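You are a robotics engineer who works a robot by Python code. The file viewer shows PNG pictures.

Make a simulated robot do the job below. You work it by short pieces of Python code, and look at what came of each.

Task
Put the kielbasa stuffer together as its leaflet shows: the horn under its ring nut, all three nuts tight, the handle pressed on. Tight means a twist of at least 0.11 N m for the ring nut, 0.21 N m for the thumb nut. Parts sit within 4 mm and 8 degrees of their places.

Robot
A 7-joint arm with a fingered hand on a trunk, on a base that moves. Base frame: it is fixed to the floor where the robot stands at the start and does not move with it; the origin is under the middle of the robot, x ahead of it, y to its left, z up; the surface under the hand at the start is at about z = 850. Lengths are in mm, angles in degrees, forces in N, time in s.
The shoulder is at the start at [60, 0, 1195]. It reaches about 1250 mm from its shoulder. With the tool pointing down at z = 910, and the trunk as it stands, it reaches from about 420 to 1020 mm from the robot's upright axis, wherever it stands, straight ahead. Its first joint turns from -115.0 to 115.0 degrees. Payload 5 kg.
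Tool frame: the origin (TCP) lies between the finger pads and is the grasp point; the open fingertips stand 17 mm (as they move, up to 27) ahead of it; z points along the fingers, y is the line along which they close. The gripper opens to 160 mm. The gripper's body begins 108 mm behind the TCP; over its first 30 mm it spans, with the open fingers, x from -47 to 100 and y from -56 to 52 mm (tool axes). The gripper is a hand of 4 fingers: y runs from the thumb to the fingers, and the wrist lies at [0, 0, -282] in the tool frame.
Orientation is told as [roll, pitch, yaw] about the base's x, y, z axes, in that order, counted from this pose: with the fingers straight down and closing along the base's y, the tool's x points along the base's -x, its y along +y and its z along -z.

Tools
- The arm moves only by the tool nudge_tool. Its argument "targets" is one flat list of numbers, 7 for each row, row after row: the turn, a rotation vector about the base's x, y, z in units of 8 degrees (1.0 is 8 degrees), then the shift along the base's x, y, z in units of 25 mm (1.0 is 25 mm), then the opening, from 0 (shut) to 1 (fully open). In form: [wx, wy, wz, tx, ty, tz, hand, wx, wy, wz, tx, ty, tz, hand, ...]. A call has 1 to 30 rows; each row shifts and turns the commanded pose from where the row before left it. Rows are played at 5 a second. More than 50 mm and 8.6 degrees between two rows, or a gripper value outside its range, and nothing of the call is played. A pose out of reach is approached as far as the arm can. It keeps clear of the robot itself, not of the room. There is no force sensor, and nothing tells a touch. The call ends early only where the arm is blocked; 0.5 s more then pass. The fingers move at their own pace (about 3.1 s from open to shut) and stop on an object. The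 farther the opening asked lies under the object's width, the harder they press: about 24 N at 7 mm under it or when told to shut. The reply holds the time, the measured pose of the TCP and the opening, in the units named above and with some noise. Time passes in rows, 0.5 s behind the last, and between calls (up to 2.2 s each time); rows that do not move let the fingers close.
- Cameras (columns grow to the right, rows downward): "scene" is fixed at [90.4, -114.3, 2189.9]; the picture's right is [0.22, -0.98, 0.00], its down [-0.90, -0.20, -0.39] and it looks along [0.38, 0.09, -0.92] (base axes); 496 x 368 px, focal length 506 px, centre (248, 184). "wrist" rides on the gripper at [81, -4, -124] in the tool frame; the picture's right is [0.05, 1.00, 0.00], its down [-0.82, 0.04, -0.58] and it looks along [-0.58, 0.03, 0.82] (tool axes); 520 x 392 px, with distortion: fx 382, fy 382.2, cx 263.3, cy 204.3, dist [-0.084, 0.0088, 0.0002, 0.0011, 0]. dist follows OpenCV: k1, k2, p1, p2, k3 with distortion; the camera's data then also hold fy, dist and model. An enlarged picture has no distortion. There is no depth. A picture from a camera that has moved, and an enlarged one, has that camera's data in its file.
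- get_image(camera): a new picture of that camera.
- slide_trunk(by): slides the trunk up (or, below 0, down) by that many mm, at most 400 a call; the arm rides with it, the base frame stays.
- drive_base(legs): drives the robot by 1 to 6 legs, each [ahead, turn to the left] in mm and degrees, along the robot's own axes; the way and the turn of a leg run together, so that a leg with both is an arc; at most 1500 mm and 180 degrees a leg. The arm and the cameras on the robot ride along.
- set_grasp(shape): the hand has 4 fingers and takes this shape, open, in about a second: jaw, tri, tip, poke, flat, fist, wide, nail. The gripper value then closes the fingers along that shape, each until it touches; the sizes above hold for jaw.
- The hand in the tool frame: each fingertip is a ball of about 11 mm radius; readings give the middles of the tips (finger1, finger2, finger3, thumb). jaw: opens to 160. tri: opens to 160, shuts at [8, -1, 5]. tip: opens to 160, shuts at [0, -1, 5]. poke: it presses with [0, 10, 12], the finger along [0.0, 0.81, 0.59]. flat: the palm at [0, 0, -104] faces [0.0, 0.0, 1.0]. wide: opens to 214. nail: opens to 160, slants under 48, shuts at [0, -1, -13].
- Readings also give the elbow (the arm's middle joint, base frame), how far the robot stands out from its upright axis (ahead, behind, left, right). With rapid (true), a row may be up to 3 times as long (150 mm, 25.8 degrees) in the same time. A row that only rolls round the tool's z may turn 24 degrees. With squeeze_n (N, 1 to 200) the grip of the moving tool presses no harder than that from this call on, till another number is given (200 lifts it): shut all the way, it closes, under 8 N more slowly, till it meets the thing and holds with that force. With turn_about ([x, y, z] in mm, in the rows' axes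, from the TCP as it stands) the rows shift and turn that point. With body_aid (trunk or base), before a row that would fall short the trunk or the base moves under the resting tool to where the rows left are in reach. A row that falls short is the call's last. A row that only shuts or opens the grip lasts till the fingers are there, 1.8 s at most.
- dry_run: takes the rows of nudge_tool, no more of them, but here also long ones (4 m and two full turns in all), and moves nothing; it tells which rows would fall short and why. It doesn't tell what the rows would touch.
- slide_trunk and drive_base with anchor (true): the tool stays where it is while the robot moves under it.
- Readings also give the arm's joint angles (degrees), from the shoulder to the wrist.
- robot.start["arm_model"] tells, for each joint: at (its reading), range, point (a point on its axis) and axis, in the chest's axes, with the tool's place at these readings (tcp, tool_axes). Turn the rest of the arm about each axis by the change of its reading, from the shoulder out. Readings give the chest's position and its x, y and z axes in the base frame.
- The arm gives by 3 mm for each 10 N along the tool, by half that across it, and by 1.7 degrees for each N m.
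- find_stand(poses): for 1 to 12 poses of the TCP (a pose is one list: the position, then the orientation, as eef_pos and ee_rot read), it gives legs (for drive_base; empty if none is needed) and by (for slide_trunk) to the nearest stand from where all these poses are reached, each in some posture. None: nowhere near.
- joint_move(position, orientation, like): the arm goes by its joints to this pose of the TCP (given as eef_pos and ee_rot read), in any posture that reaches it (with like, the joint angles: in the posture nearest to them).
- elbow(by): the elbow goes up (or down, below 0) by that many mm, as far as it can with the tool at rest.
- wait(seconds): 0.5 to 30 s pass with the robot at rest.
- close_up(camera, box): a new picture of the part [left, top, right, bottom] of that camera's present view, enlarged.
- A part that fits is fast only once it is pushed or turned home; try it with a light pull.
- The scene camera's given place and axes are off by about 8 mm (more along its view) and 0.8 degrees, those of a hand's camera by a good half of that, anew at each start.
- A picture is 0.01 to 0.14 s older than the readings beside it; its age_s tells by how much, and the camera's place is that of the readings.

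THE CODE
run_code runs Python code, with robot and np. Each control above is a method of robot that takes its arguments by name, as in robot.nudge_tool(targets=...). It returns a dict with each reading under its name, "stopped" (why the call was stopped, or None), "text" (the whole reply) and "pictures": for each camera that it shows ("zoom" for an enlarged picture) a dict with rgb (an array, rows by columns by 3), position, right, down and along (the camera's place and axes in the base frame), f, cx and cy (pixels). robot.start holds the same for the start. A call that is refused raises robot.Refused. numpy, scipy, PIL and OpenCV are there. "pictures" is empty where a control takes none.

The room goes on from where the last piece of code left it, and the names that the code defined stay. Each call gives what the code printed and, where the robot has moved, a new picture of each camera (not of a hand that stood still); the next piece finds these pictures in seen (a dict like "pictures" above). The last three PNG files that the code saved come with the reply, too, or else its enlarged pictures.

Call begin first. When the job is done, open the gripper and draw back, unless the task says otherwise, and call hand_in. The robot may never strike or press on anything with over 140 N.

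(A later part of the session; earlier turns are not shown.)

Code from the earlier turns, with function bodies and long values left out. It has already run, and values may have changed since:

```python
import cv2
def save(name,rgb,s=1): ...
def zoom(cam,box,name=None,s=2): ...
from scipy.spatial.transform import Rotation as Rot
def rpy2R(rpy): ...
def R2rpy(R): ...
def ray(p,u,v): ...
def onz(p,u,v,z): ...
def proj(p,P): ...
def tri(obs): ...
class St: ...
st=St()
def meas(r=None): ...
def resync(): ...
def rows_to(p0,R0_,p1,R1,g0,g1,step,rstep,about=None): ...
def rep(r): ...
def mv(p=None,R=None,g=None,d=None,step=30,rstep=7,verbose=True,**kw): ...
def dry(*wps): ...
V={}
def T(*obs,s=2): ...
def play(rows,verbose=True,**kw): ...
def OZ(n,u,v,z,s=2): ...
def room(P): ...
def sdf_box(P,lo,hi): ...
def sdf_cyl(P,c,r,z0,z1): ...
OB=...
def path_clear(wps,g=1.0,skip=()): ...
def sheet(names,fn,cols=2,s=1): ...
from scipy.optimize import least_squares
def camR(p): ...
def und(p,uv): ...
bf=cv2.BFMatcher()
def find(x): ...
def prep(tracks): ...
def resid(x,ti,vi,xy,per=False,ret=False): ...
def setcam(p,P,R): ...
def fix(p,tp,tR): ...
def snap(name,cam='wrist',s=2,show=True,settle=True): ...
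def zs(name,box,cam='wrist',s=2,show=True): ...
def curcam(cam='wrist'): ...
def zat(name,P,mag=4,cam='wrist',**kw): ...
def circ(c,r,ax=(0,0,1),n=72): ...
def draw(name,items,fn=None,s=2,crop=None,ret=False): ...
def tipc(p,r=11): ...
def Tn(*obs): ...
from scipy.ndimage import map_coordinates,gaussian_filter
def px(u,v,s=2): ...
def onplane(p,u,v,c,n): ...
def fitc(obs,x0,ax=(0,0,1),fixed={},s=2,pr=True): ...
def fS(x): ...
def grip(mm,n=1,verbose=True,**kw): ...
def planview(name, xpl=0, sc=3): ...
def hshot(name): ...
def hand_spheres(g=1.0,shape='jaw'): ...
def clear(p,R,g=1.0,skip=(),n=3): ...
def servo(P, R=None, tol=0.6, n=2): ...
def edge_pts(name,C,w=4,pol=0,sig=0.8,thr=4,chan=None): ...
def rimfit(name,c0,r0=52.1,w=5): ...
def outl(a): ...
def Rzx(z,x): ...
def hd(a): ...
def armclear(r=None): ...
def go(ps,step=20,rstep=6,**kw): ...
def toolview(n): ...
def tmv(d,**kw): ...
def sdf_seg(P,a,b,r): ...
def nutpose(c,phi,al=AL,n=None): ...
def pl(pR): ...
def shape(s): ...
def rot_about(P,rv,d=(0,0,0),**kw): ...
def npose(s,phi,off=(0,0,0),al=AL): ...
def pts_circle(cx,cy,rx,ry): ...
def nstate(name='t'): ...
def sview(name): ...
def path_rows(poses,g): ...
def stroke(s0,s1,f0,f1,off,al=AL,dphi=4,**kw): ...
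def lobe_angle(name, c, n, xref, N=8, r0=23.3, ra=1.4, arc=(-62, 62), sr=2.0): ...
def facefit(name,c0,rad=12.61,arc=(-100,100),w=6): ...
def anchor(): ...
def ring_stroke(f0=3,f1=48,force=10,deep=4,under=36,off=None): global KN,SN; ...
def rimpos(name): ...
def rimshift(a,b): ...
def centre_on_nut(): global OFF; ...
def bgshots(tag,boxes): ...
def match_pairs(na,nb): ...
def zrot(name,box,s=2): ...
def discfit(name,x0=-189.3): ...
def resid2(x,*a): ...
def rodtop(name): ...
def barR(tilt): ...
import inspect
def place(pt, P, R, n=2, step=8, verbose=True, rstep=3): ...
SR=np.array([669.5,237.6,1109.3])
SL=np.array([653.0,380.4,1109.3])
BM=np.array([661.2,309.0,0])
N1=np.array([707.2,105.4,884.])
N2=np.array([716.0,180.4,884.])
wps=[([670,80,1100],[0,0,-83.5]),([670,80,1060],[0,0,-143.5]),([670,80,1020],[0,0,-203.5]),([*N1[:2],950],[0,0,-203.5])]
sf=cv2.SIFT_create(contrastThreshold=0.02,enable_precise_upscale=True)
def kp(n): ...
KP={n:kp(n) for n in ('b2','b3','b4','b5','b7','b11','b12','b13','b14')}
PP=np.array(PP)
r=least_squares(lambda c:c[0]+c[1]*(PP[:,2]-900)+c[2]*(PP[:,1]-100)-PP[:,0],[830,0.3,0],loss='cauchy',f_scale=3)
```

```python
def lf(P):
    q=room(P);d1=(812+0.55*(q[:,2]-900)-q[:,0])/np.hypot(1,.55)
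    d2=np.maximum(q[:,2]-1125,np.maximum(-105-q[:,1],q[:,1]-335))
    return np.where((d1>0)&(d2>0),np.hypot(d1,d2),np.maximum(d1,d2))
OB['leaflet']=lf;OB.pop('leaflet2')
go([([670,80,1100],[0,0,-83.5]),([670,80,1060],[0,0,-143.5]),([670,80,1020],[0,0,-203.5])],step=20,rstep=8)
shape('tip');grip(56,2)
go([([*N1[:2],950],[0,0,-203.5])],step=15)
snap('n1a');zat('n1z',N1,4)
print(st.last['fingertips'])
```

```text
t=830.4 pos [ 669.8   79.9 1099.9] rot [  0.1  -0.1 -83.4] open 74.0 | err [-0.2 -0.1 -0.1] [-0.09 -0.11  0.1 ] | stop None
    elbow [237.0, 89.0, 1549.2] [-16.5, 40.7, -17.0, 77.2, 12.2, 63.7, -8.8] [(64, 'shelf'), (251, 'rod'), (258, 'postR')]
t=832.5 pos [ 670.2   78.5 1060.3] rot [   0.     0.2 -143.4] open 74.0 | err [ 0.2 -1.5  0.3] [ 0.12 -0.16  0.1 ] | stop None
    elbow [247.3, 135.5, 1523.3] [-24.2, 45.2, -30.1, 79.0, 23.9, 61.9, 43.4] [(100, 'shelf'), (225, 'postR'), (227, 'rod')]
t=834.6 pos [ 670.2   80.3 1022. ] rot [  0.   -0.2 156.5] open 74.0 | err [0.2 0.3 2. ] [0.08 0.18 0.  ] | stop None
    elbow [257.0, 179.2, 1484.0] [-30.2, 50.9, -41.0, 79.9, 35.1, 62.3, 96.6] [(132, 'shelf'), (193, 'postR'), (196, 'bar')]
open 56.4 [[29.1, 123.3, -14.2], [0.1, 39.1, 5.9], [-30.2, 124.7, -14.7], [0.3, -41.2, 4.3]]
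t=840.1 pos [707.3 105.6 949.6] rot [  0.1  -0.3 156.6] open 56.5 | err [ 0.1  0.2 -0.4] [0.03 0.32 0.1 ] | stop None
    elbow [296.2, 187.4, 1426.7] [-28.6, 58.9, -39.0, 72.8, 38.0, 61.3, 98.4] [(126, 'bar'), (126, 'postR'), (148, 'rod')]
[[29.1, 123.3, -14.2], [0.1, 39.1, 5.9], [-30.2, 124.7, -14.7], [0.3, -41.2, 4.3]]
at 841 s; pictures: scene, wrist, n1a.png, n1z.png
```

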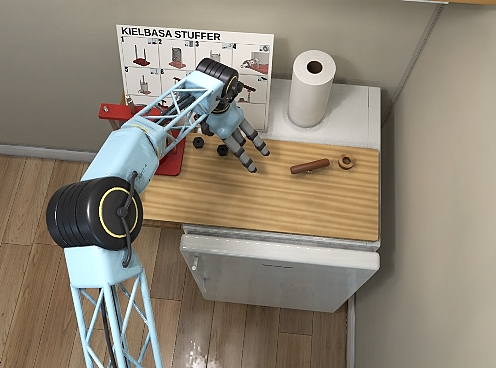

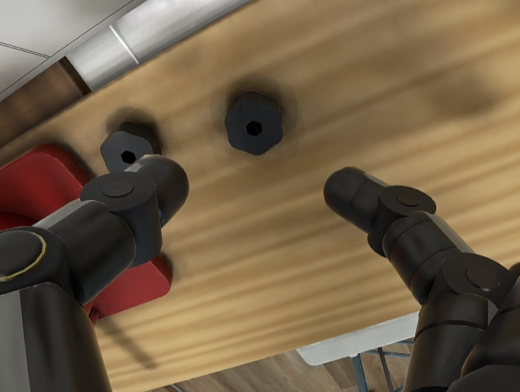

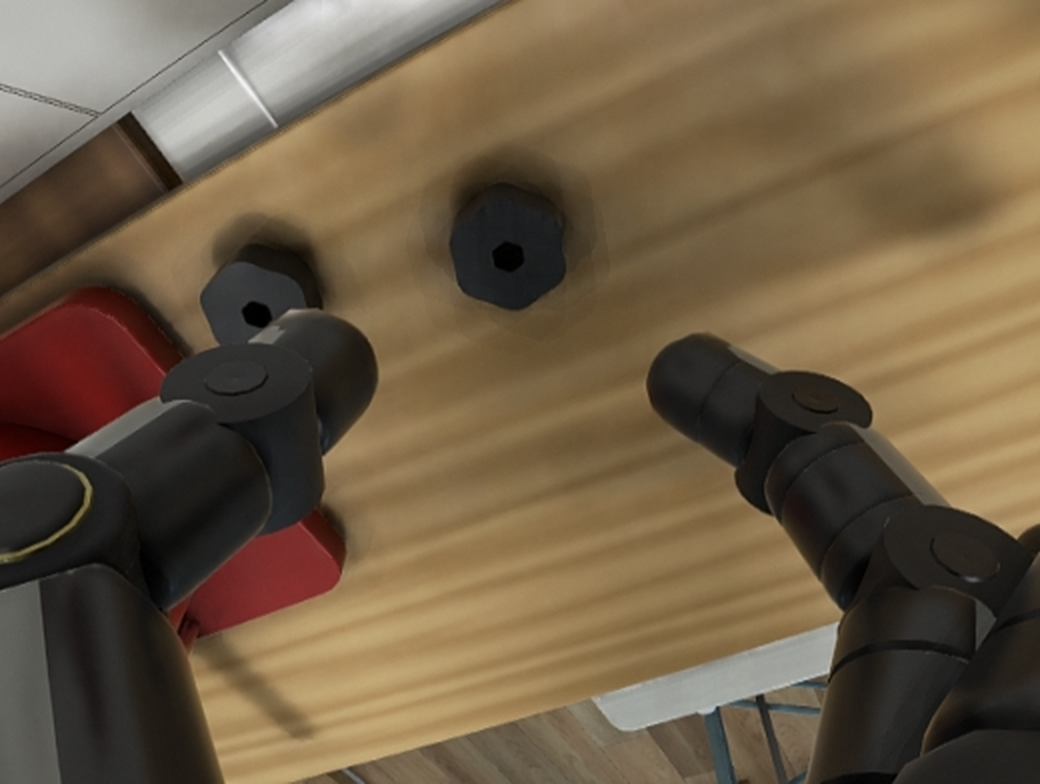

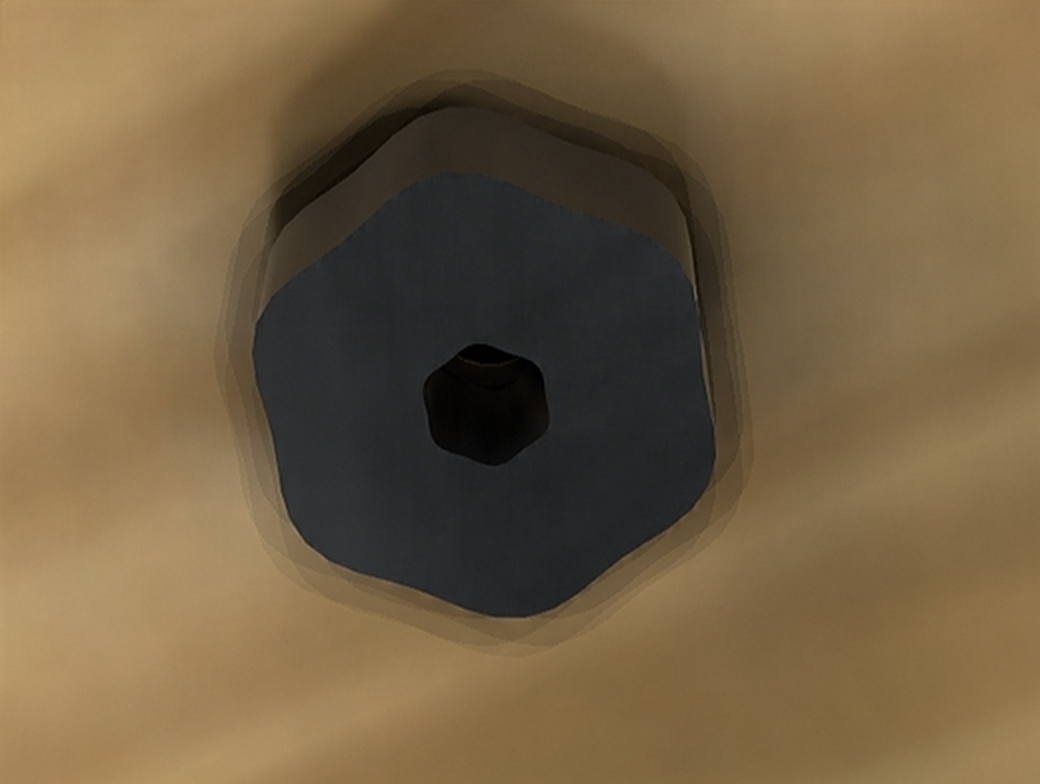

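```python
pts=[(455,173),(400,196),(345,240),(290,280),(257,322),(254,360),(274,430),(284,500),(310,548),(380,579),(450,603),(515,617),(560,604),(630,555),(690,518),(715,465),(703,370),(695,295),(665,250),(590,217),(520,189)]
def lob(c,r0,ra,th0,N=6,m=121,z=None):
    th=np.linspace(0,2*np.pi,m);r=r0+ra*np.cos(N*(th-np.radians(th0)))
    return np.array(c)+np.c_[r*np.cos(th),r*np.sin(th),0*th]
Q=np.array([OZ('n1z',u,v,884) for u,v in pts])
def f_(x):
    d=Q[:,:2]-x[:2];th=np.arctan2(d[:,1],d[:,0]);return np.hypot(*d.T)-(x[2]+x[3]*np.cos(6*(th-np.radians(x[4]))))
r=least_squares(f_,[707,105,16,1,-20]);print(r.x,np.std(r.fun))
H=np.array([OZ('n1z',u,v,884) for u,v in [(480,344),(540,368),(549,428),(494,465),(433,443),(424,385)]]);print(H.mean(0),np.linalg.norm(H-H.mean(0),axis=1))
print(T(('n1z',487,405),('b14',560,231)),T(('n1z',487,405),('b14s',851,460)))
# height of head: lower edge at lobe (455,107) vs top (455,173)
top=OZ('n1z',455,173,884)
for z in (870,872,874,876): print(z,OZ('n1z',460,106,z),top)
draw('n1z',[lob([*r.x[:2],884],*r.x[2:])]);x1=r.x
```

```text
[707.08 106.67  15.96   0.79 -12.05] 0.10282892691153162
[707.13 106.7  884.  ] [4.58 4.66 4.65 4.5  4.71 4.59]
(array([707.15, 106.03, 885.17]), [0.65, 0.65]) (array([707.28, 106.64, 884.24]), [0.02, 0.02])
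870 [723.15 102.82 870.  ] [723.39 102.8  884.  ]
872 [723.77 102.54 872.  ] [723.39 102.8  884.  ]
874 [724.39 102.26 874.  ] [723.39 102.8  884.  ]
876 [725.   101.98 876.  ] [723.39 102.8  884.  ]
at 841 s; pictures: n1z.png
```

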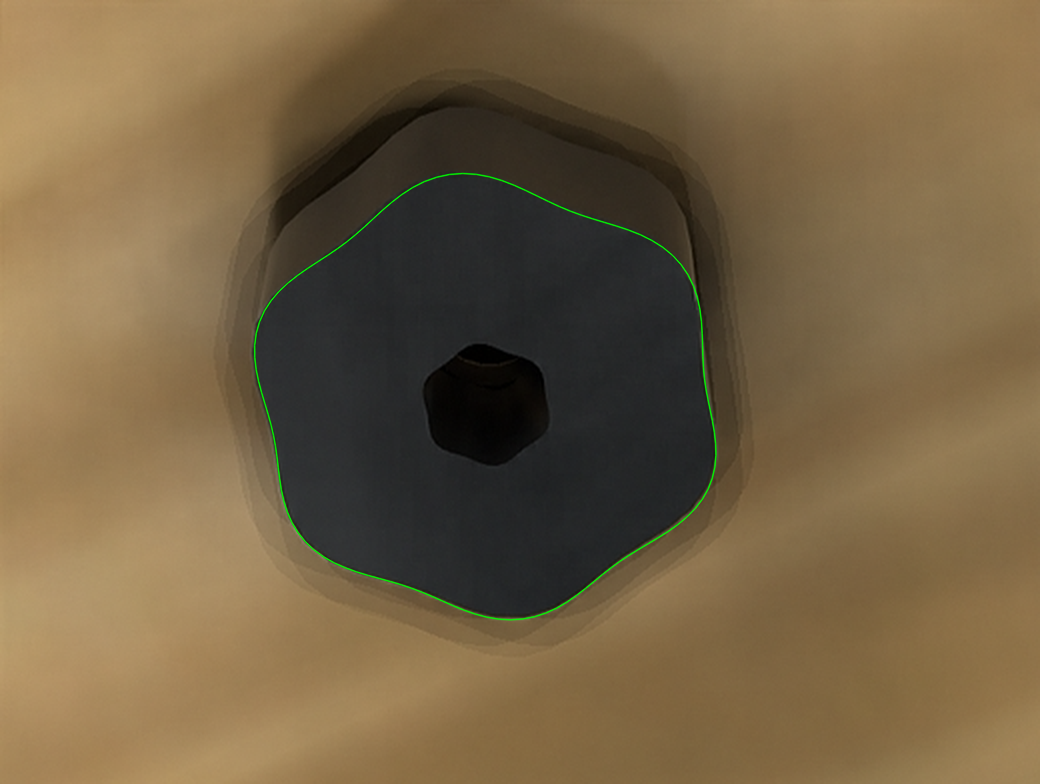

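```python
from scipy.optimize import minimize
def nutcurve(c,ang,a,b,th,r0=16.0,ra=0.8):
    r=r0+ra*np.cos(6*(th-np.radians(ang)));return c+r[:,None]*(np.cos(th)[:,None]*a+np.sin(th)[:,None]*b)
def nutfit(name,c,a=(1,0,0),b=(0,1,0),sr=3,freez=False,hide=None,show=None):
    # top face outline; ang = lobe direction from a toward b
    p=V[name];im=p['rgb'].astype(float);a=np.array(a,float);b=np.array(b,float);c=np.array(c,float);n=np.cross(a,b)
    L=np.log(im+12);sc=p['f']/np.linalg.norm(c-p['position'])
    def grads(sig):
        G=0
        for k in range(3):
            g=gaussian_filter(L[...,k],sig);gy,gx=np.gradient(g);G=G+np.stack([gx*gx,gx*gy,gy*gy])
        return G
    tho=np.radians(np.arange(0,360,2.));thi=np.radians(np.arange(0,360,5.))
    ko=np.ones(len(tho),bool)
    if hide is not None: ko=np.abs(np.cos(tho))>np.sin(np.radians(hide))
    def score(x,G,order=1):
        cc=c+x[0]*a+x[1]*b+(x[3]*n if len(x)>3 else 0);s=0
        for th,r0,ra,w,k in ((tho,16.0,0.8,1,ko),(thi,4.4,0.22,0.5,None)):
            uv=proj(p,nutcurve(cc,x[2],a,b,th,r0,ra));t=np.roll(uv,-1,0)-np.roll(uv,1,0);t/=np.linalg.norm(t,axis=1)[:,None];nx,ny=t[:,1],-t[:,0]
            g=[map_coordinates(G[i],[uv[:,1],uv[:,0]],order=order,mode='nearest') for i in range(3)]
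            v=np.maximum(g[0]*nx*nx+2*g[1]*nx*ny+g[2]*ny*ny,0)**.25
            s+=w*(v if k is None else v[k]).mean()
        return s
    G=grads(max(0.35*sc,1));best=max((score([dx,dy,an],G,0),dx,dy,an) for dx in np.arange(-sr,sr+.1,.75) for dy in np.arange(-sr,sr+.1,.75) for an in range(-30,30,7))
    G=grads(max(0.1*sc,0.8));x0=np.array(list(best[1:])+([0] if freez else []),float)
    simp=np.vstack([x0]+[x0+np.eye(len(x0))[i]*[.4,.4,3,1][i] for i in range(len(x0))])
    r=minimize(lambda x:-score(x,G),x0,method='Nelder-Mead',options=dict(initial_simplex=simp,xatol=.02,fatol=1e-5));x=r.x
    cc=c+x[0]*a+x[1]*b+(x[3]*n if freez else 0);ang=(x[2]+30)%60-30
    if show:
        t=np.linspace(0,2*np.pi,181);draw(name,[nutcurve(cc,ang,a,b,t),nutcurve(cc,ang,a,b,t,4.4,.22)],fn=show+'.png')
    return cc,ang,-r.fun
import time;t0=time.time();print(nutfit('n1z',[706,105,884]),time.time()-t0)
N1=np.array([707.15,106.6,884.]);PC=np.array([0,-0.3,0]);Rn=rpy2R([0,0,-192])
grip(46,2)
place(PC,[*N1[:2],905],Rn,step=12,n=1,rstep=6)
place(PC,[*N1[:2],892],Rn,step=6,n=2)
NBOX=[193,122,193+130,122+98]
snap('n1b');zs('n1c',NBOX,show=False);tv=toolview('n1c');tp,tR=meas()
print(nutfit(tv,[0,0,tp[2]-884],show='n1c',hide=25))
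```

```text
(array([707.22, 106.71, 884.  ]), np.float64(-11.16540177456465), np.float64(0.8975642199065719)) 0.39107680320739746
open 46.2 [[29.7, 123.3, -13.3], [0.2, 32.3, 6.4], [-29.7, 124.5, -14.0], [-0.6, -36.4, 4.1]]
pt at [706.4 106.  906.1] cmd [707.3 106.3 905.5] [  0.    0.  168.2] 46.2
pt at [707.8 105.4 892.6] cmd [706.5 108.4 891.3] [  0.    0.  168.1] 46.2
(array([-1.1, -0.1,  8.6]), np.float64(-0.8233816020042042), np.float64(0.8268380304925516))
at 845 s; pictures: scene, wrist, n1b.png, n1c.png
```

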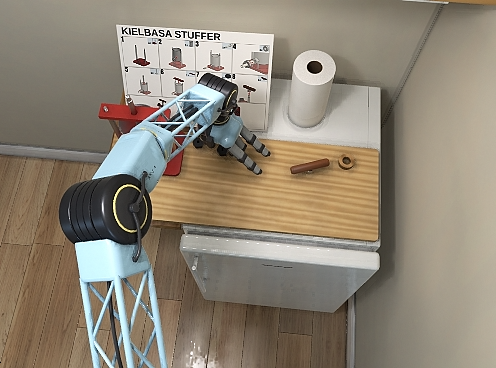

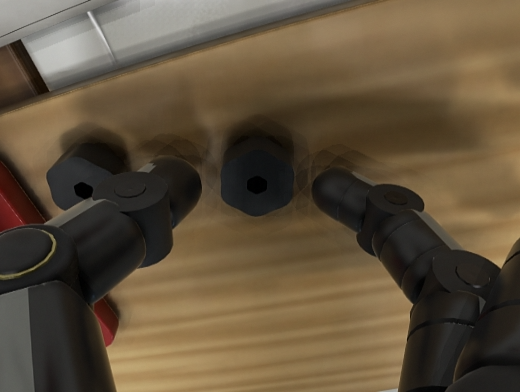

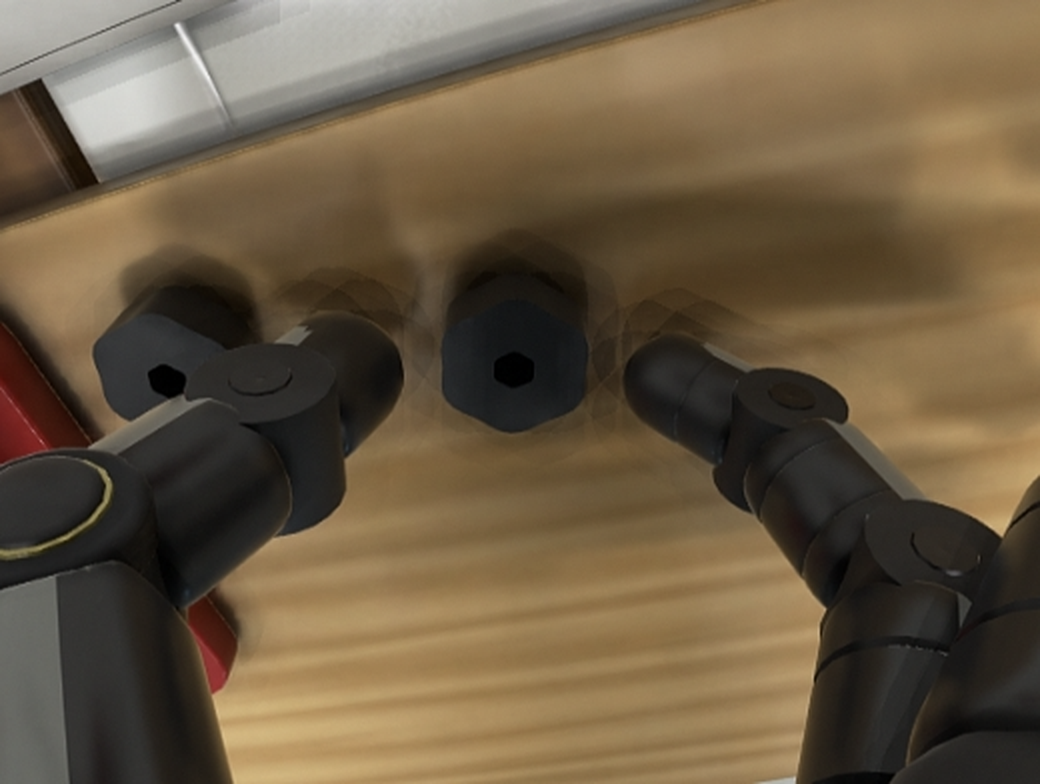

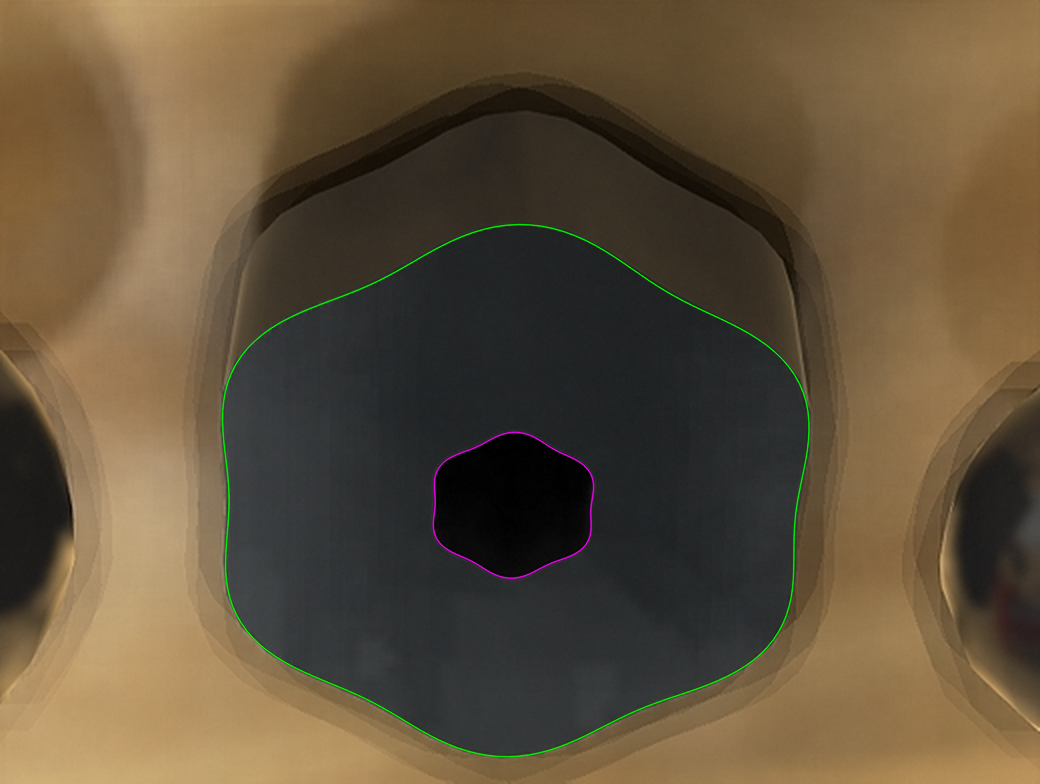

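```python
NBOX=[180,130,180+156,130+117.6]
def nut_t(z,name='nt',show=None,freez=False,sr=3,c=(0,0)):
    zs(name,NBOX,show=False);return nutfit(toolview(name),[*c,z],show=show,hide=25,freez=freez,sr=sr)
tmv([-1.1,0,0],verbose=False)
mv(d=[0,0,883.6-meas()[0][2]],step=3)
st.last=robot.wait(seconds=0.5);z=meas()[0][2]-884;c,a,s=nut_t(z);print(c,a,s)
if abs(c[0])>0.5 or abs(c[1]+0.2)>0.6:
    tmv([c[0],c[1]+0.2,0]);st.last=robot.wait(seconds=0.5);z=meas()[0][2]-884;c,a,s=nut_t(z);print(c,a,s)
grip(36,2)
grip(23,4,squeeze_n=10)
print(nut_t(z,show='n1d',freez=True),meas()[0]);snap('n1e')
```

```text
t=846.7 pos [705.9 107.2 885. ] rot [  0.1   0.  168.1] open 46.8 | err [ 0.5  -1.17  1.94] [-0.1   0.02  0.1 ] | stop None
[0.55 0.74 1.  ] -0.8754587523063684 0.8561981592844392
t=847.7 pos [706.1 106.1 884.7] rot [ -0.1   0.  168.2] open 45.8 | err [ 0.36 -1.24  1.64] [ 0.1  -0.02  0.2 ] | stop None
[ 0.6  -0.07  0.7 ] -0.7184921270864848 0.9024366873431819
open 33.1 [[28.8, 105.0, -1.3], [-0.6, 25.6, 5.2], [-30.2, 106.7, -1.9], [-0.4, -28.0, 3.7]]
open 30.6 [[30.1, 96.8, 4.0], [-0.2, 23.5, 4.3], [-30.1, 102.5, 2.1], [-0.6, -25.5, 3.5]]
(array([ 2.28, -0.03, -0.42]), np.float64(-5.340629872146032), np.float64(0.9293964180249727)) [705.6 106.1 882.9]
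at 852 s; pictures: scene, wrist, n1d.png, n1e.png
```

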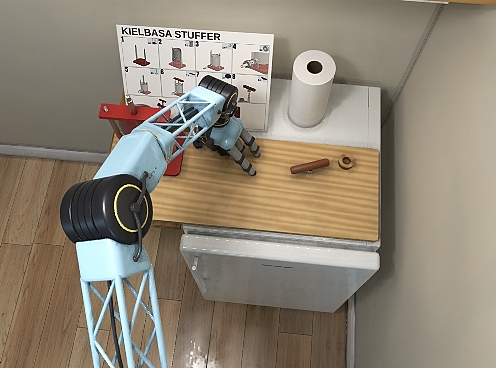

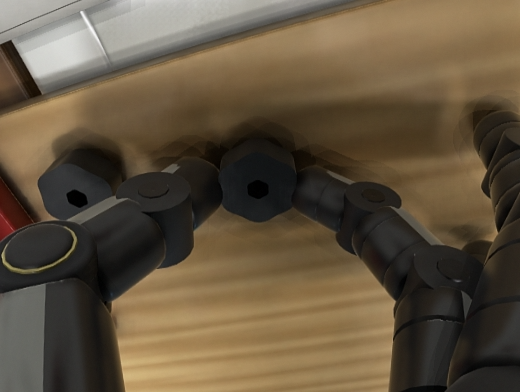

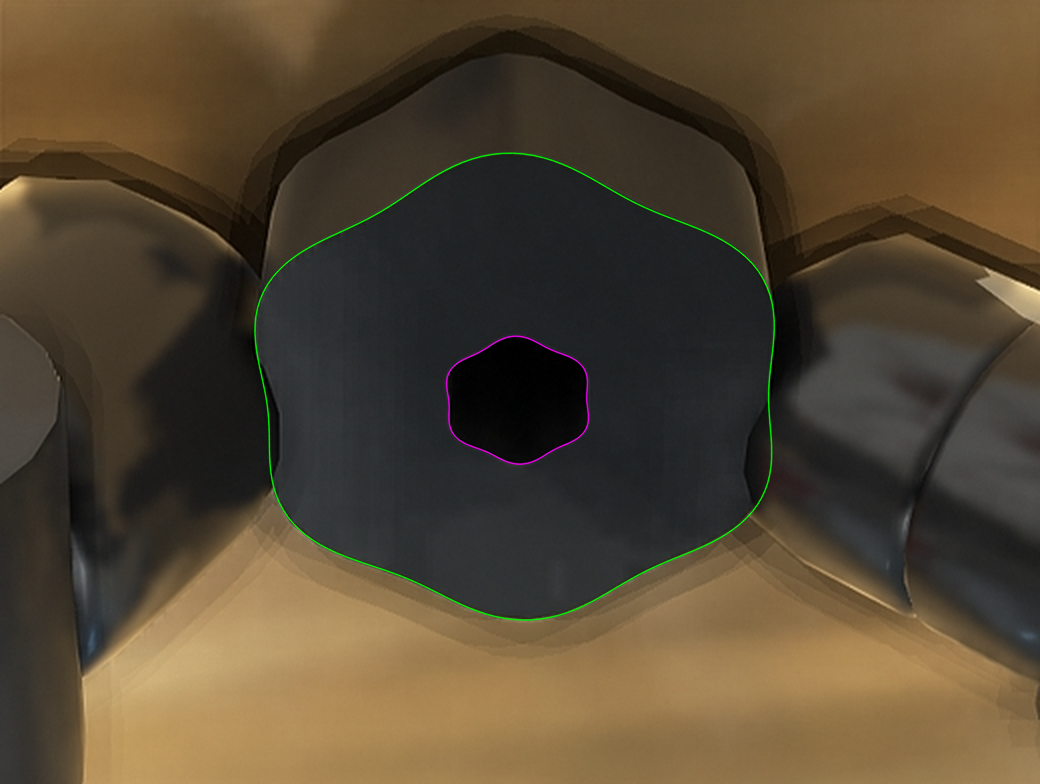

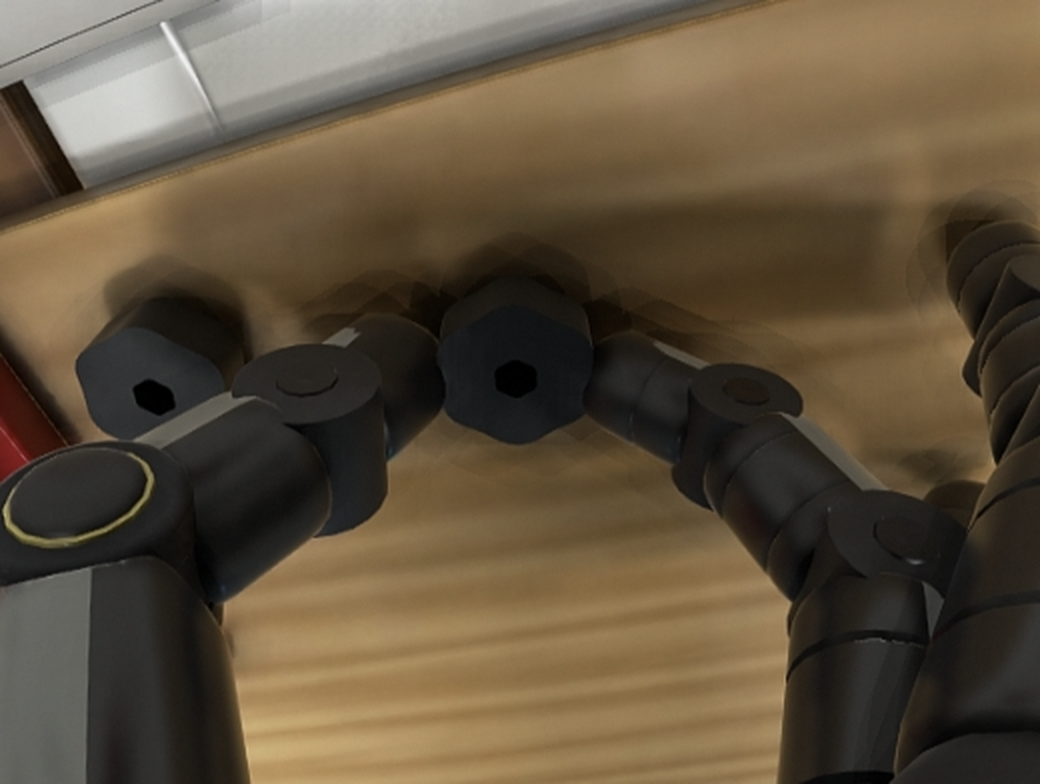

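```python
grip(40,3)
anchor();st.last=robot.wait(seconds=0.5);z=meas()[0][2]-884;c,a,s=nut_t(z);print(c,a,s)
# angle is measured from tool x toward tool y (= about tool z)
def roll_t(deg,**kw): return mv(R=st.R@Rot.from_rotvec([0,0,deg],degrees=True).as_matrix(),**kw)
mv(st.p+st.R@np.array([c[0]+0.3,c[1]+0.2,0])+[0,0,884.3-meas()[0][2]],st.R@Rot.from_rotvec([0,0,a],degrees=True).as_matrix())
st.last=robot.wait(seconds=0.5);z=meas()[0][2]-884;print(nut_t(z))
grip(23,5,squeeze_n=4);z=meas()[0][2]-884;print(nut_t(z))
grip(23,4,squeeze_n=10)
z=meas()[0][2]-884;print(nut_t(z,show='n1d'),meas()[0])
```

```text
open 39.1 [[29.8, 120.7, -12.3], [-0.1, 29.6, 5.6], [-30.0, 119.8, -9.3], [0.0, -32.3, 3.9]]
[2.01 0.86 1.1 ] -5.31021837519647 0.8669911475557701
t=854.6 pos [707.8 103.8 884.7] rot [  0.2   0.2 173.7] open 38.6 | err [ 0.16 -1.63  1.67] [-0.3  -0.21  0.34] | stop None
(array([ 0.05, -0.49,  0.5 ]), np.float64(0.0631396401119062), np.float64(0.9330043809594628))
open 27.9 [[30.4, 107.9, -3.4], [0.3, 23.6, 6.0], [-30.0, 112.1, -4.3], [0.8, -28.3, 4.1]]
(array([ 0.01, -1.62,  0.5 ]), np.float64(-0.4788744666045872), np.float64(0.9315495876819087))
open 28.1 [[29.5, 96.2, 3.7], [0.3, 23.6, 6.0], [-29.5, 103.6, 0.8], [0.8, -26.7, 4.2]]
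(array([ 0.05, -1.16,  0.2 ]), np.float64(-0.7728342683547069), np.float64(0.937408166642826)) [707.9 104.1 884.2]
at 858 s; pictures: scene, wrist, n1d.png
```

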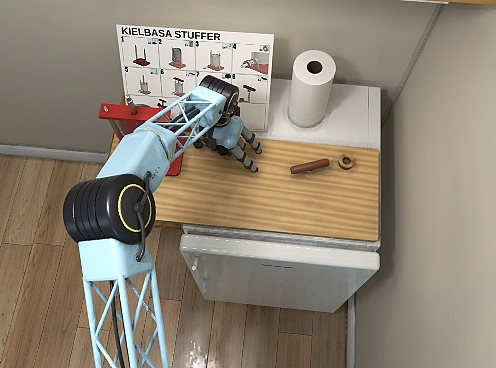

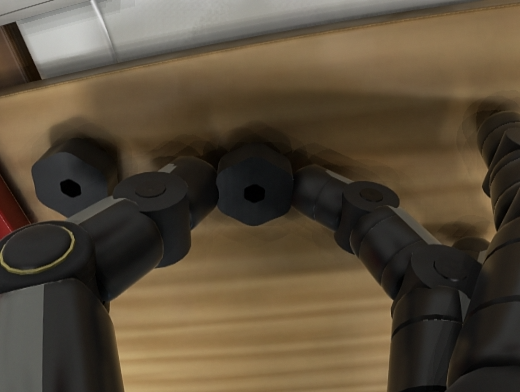

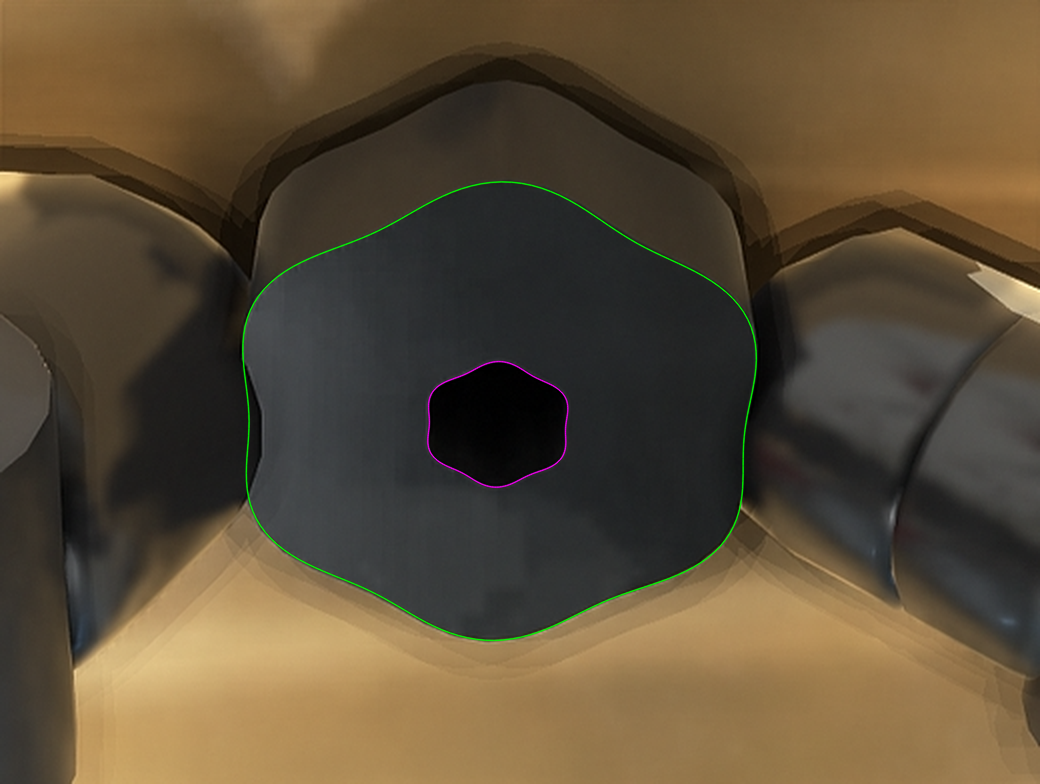

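```python
mv(d=[0,0,16],step=4);mv(d=[0,0,40],step=10)
st.last=robot.wait(seconds=0.5);print(nut_t(0.2,show='n1f',freez=True),st.last['opening'])
def rm(X,Y,z): return np.array([*(hd(6.4)[:2]*X+hd(96.4)[:2]*Y),z])
OB['postR']=lambda P:sdf_cyl(P,SR,7,850,1110);OB['postL']=lambda P:sdf_cyl(P,SL,7,850,1110)
OB['rod']=lambda P:sdf_cyl(P,(660,308),7,900,1173)
wps=[([660,70,1020],[0,0,-186]),(rm(580,40,1100),[0,0,-140]),(rm(515,120,1142),[0,0,-83.5]),(rm(515,310,1142),[0,0,-70]),(rm(600,307,1140),[0,0,-70]),([*SL[:2],1136],[0,0,-70])]
dry(*wps);path_clear(wps,0.19)
for psi in range(-10,-140,-10): print(psi,clear([*SL[:2],1114],[0,0,psi],0.28,skip=('postL','bar')),clear([*SR[:2],1114],[0,0,psi-30],0.28,skip=('postR','bar')))
```

```text
t=858.8 pos [708.4 104.7 898.9] rot [  0.1   0.1 173.4] open 27.9 | err [ 0.76 -0.73 -0.13] [-0.19 -0.12  0.04] | stop None
t=860.2 pos [708.  105.1 939.7] rot [  0.1   0.1 173.4] open 27.9 | err [ 0.36 -0.33  0.67] [-0.19 -0.12  0.04] | stop None
(array([ 0.38, -0.94,  0.06]), np.float64(-0.6227977023824955), np.float64(0.989615766000885)) 27.9
every row is in reach
fingertips at the last pose, as now bent (base frame): [[739.0, 443.0, 1136.0], [675.0, 388.0, 1129.0], [768.0, 390.0, 1140.0], [627.0, 370.0, 1131.0]]
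[ 660.   70. 1020.] [(46, 'n2', 21), (56, 'board', 11), (60, 'bar', 3)]
[ 571.93  104.4  1100.  ] [(64, 'bar', 23), (79, 'postR', 23), (109, 'barrel', 23)]
[ 498.41  176.66 1142.  ] [(50, 'postR', 16), (51, 'bar', 16), (77, 'rod', 16)]
[ 477.24  365.47 1142.  ] [(28, 'rod', 6), (50, 'postL', 6), (51, 'postR', 6)]
[ 562.04  371.97 1140.  ] [(33, 'postL', 6), (46, 'bar', 6), (50, 'rod', 8)]
[ 653.   380.4 1136. ] [(10, 'postL', 11), (21, 'shelf', 0), (23, 'bar', 11)]
-10 [(-4, 'rod', 23), (41, 'shelf', 0), (44, 'barrel', 21)] [(19, 'rod', 19), (41, 'shelf', 0), (43, 'barrel', 11)]
-20 [(7, 'rod', 23), (41, 'shelf', 0), (44, 'barrel', 21)] [(27, 'rod', 19), (41, 'shelf', 0), (44, 'barrel', 11)]
-30 [(19, 'rod', 23), (41, 'shelf', 0), (44, 'barrel', 21)] [(36, 'rod', 19), (41, 'shelf', 0), (45, 'barrel', 11)]
-40 [(30, 'rod', 23), (41, 'shelf', 0), (44, 'barrel', 21)] [(41, 'shelf', 0), (43, 'rod', 3), (47, 'barrel', 11)]
-50 [(39, 'rod', 22), (41, 'shelf', 0), (44, 'barrel', 21)] [(41, 'shelf', 0), (43, 'rod', 3), (49, 'barrel', 11)]
-60 [(41, 'shelf', 0), (44, 'rod', 3), (45, 'barrel', 21)] [(41, 'shelf', 0), (43, 'rod', 3), (49, 'barrel', 21)]
-70 [(41, 'shelf', 0), (44, 'rod', 3), (47, 'barrel', 21)] [(41, 'shelf', 0), (43, 'rod', 3), (47, 'barrel', 21)]
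-80 [(41, 'shelf', 0), (44, 'rod', 3), (49, 'barrel', 21)] [(41, 'shelf', 0), (43, 'rod', 22), (45, 'barrel', 21)]
-90 [(41, 'shelf', 0), (44, 'rod', 3), (48, 'barrel', 11)] [(35, 'rod', 22), (41, 'shelf', 0), (44, 'barrel', 21)]
-100 [(41, 'shelf', 0), (44, 'rod', 9), (46, 'barrel', 11)] [(25, 'rod', 23), (41, 'shelf', 0), (44, 'barrel', 21)]
-110 [(34, 'rod', 9), (41, 'shelf', 0), (44, 'barrel', 11)] [(14, 'rod', 23), (41, 'shelf', 0), (44, 'barrel', 21)]
-120 [(24, 'rod', 9), (41, 'shelf', 0), (43, 'barrel', 11)] [(3, 'rod', 23), (41, 'shelf', 0), (44, 'barrel', 21)]
-130 [(17, 'rod', 9), (41, 'shelf', 0), (43, 'barrel', 11)] [(-8, 'rod', 23), (41, 'shelf', 0), (44, 'barrel', 21)]
at 861 s; pictures: scene, wrist, n1f.png
```

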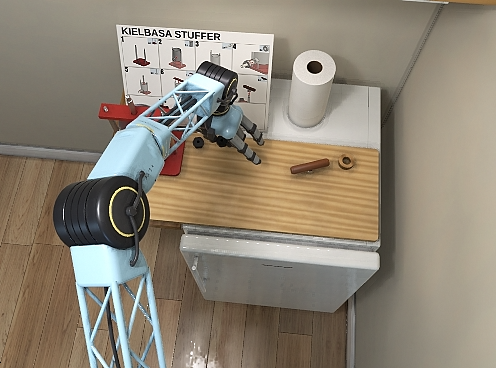

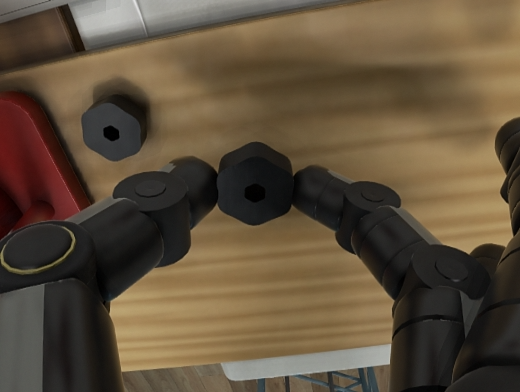

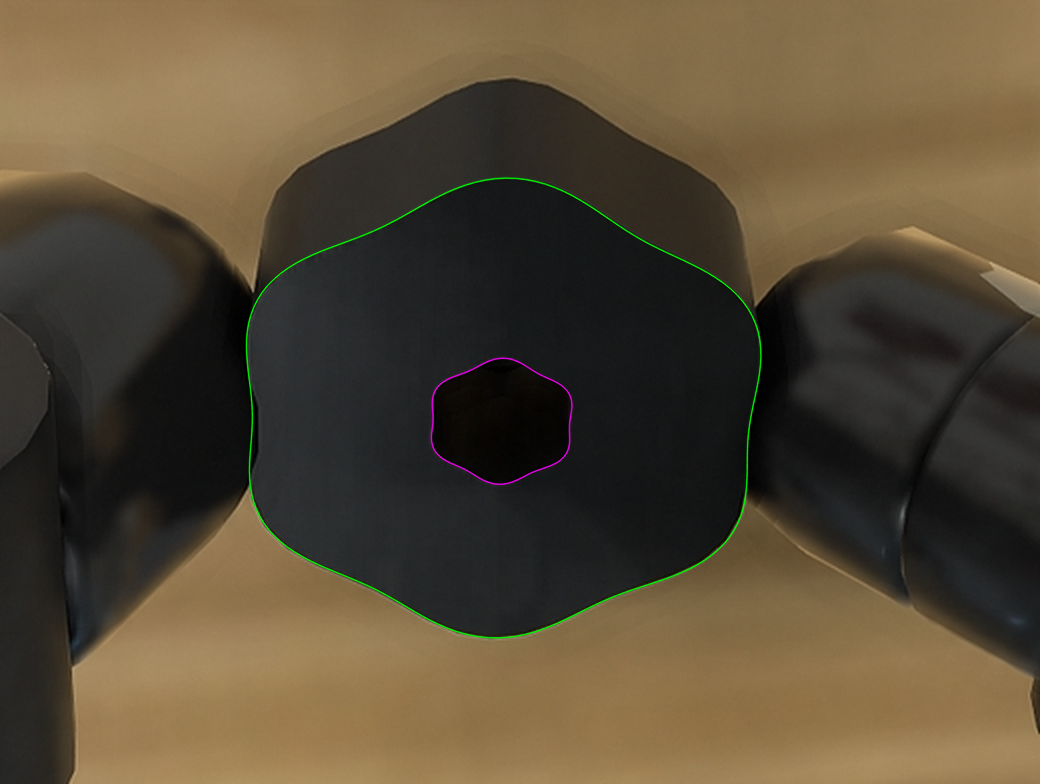

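```python
NT=np.array([0.35,-0.95,0.1]);NB=NT+[0,0,18.5]
ok=go(wps[:5],step=18,rstep=7)
Rs=rpy2R([0,0,-40])
tgt=SL+[0,0,5]-Rs[:,0]*0+Rs@np.array([-26,0,0])
print(clear(tgt-Rs@NB,Rs,0.19));path_clear([(tgt-Rs@NB+[0,0,5],Rs)],0.19)
snap('s1',show=False);draw('s1',[circ(SL,4)])
```

```text
t=862.3 pos [ 661.1   67.4 1020.8] rot [  0.2   0.1 174. ] open 27.9 | err [ 1.1 -2.6  0.8] [-0.21 -0.08 -0.  ] | stop None
    elbow [252.3, 162.1, 1506.0] [-28.2, 48.4, -37.5, 82.3, 31.6, 60.0, 79.8] [(137, 'shelf'), (197, 'postR'), (201, 'bar')]
t=864.2 pos [ 573.1  103.7 1098.1] rot [   0.3   -0.1 -139.7] open 27.7 | err [ 1.17 -0.7  -1.9 ] [-0.29 -0.12  0.3 ] | stop None
    elbow [164.5, 136.3, 1592.5] [-31.2, 33.2, -31.1, 94.8, 19.3, 57.3, 43.2] [(128, 'shelf'), (243, 'rod'), (257, 'postR')]
t=866.6 pos [ 499.8  175.5 1142.5] rot [  0.2   0.3 -83.6] open 27.4 | err [ 1.39 -1.16  0.5 ] [ 0.32 -0.17 -0.1 ] | stop None
    elbow [93.6, 106.3, 1643.1] [-31.8, 22.7, -19.7, 102.0, 9.4, 56.7, 1.6] [(167, 'shelf'), (268, 'rod'), (305, 'postR')]
t=869.2 pos [ 477.5  366.1 1140.4] rot [  0.1   0.  -70. ] open 28.1 | err [ 0.26  0.63 -1.6 ] [ 0.03 -0.09 -0.  ] | stop None
    elbow [99.6, 176.4, 1615.9] [-42.6, 28.3, -14.4, 92.6, 8.0, 59.9, 5.6] [(168, 'shelf'), (255, 'rod'), (300, 'postL')]
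t=870.8 pos [ 562.3  370.4 1137.4] rot [  0.2   0.3 -69.9] open 28.1 | err [ 0.26 -1.57 -2.6 ] [ 0.35 -0.09  0.1 ] | stop None
    elbow [162.3, 195.2, 1572.6] [-37.6, 36.7, -13.6, 78.6, 9.2, 65.5, 2.6] [(91, 'shelf'), (214, 'rod'), (266, 'postL')]
[(8, 'rod', 22), (17, 'shelf', 0), (20, 'bar', 21)]
[ 673.8   364.19 1137.9 ] [(8, 'rod', 22), (12, 'postL', 11), (12, 'shelf', 0)]
at 871 s; pictures: scene, wrist, s1.png
```

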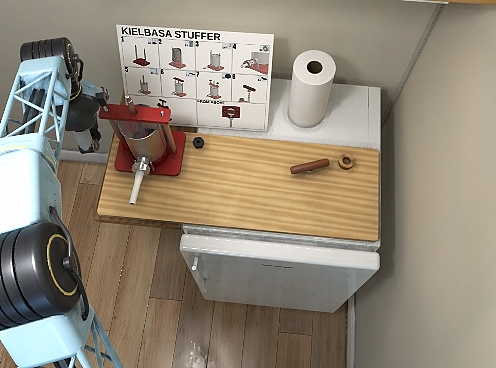

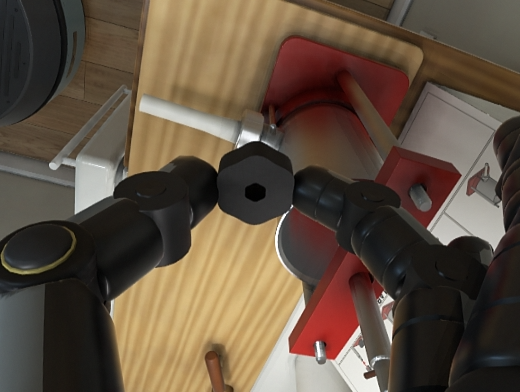

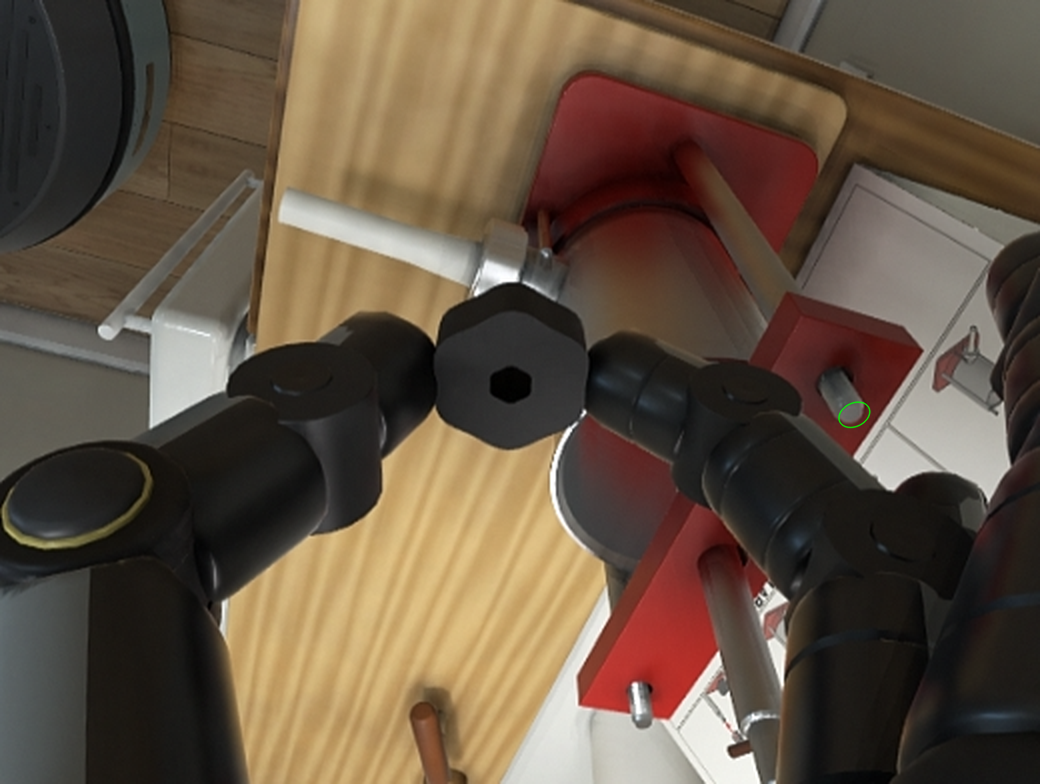

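```python
Rs=rpy2R([0,0,-60])
tgt=SL+[0,0,6]+Rs@np.array([-22,0,0]);p1=tgt-Rs@NB
path_clear([(p1+[0,0,3],Rs)],0.19)
mv(p1+[0,0,4],Rs,step=12)
place(NB,tgt,Rs,n=2);print(armclear())
snap('s2',show=False);draw('s2',[circ(SL,4)])
zs('s2z',[190,85,190+156,85+117.6],show=False);draw('s2z',[circ(SL,4),circ(SL,3),circ([*SL[:2],1095.3],5)])
print(nut_t(0.1,freez=True))
```

```text
[ 665.    361.52 1136.9 ] [(11, 'postL', 11), (16, 'shelf', 0), (24, 'bar', 11)]
t=873.6 pos [ 666.4  359.8 1137.9] rot [  0.1   0.  -59.9] open 28.1 | err [ 1.4  -1.72  0.  ] [ 0.05 -0.09  0.1 ] | stop None
pt at [ 663.6  361.1 1115.5] cmd [ 663.2  363.  1115.2] [  0.2   0.  -59.9] 28.1
[(22, 'shelf'), (192, 'rod'), (251, 'postL')]
(array([ 0.74, -0.84,  0.11]), np.float64(-1.1628331039016189), np.float64(1.1559166171546735))
at 875 s; pictures: scene, wrist, s2.png, s2z.png
```

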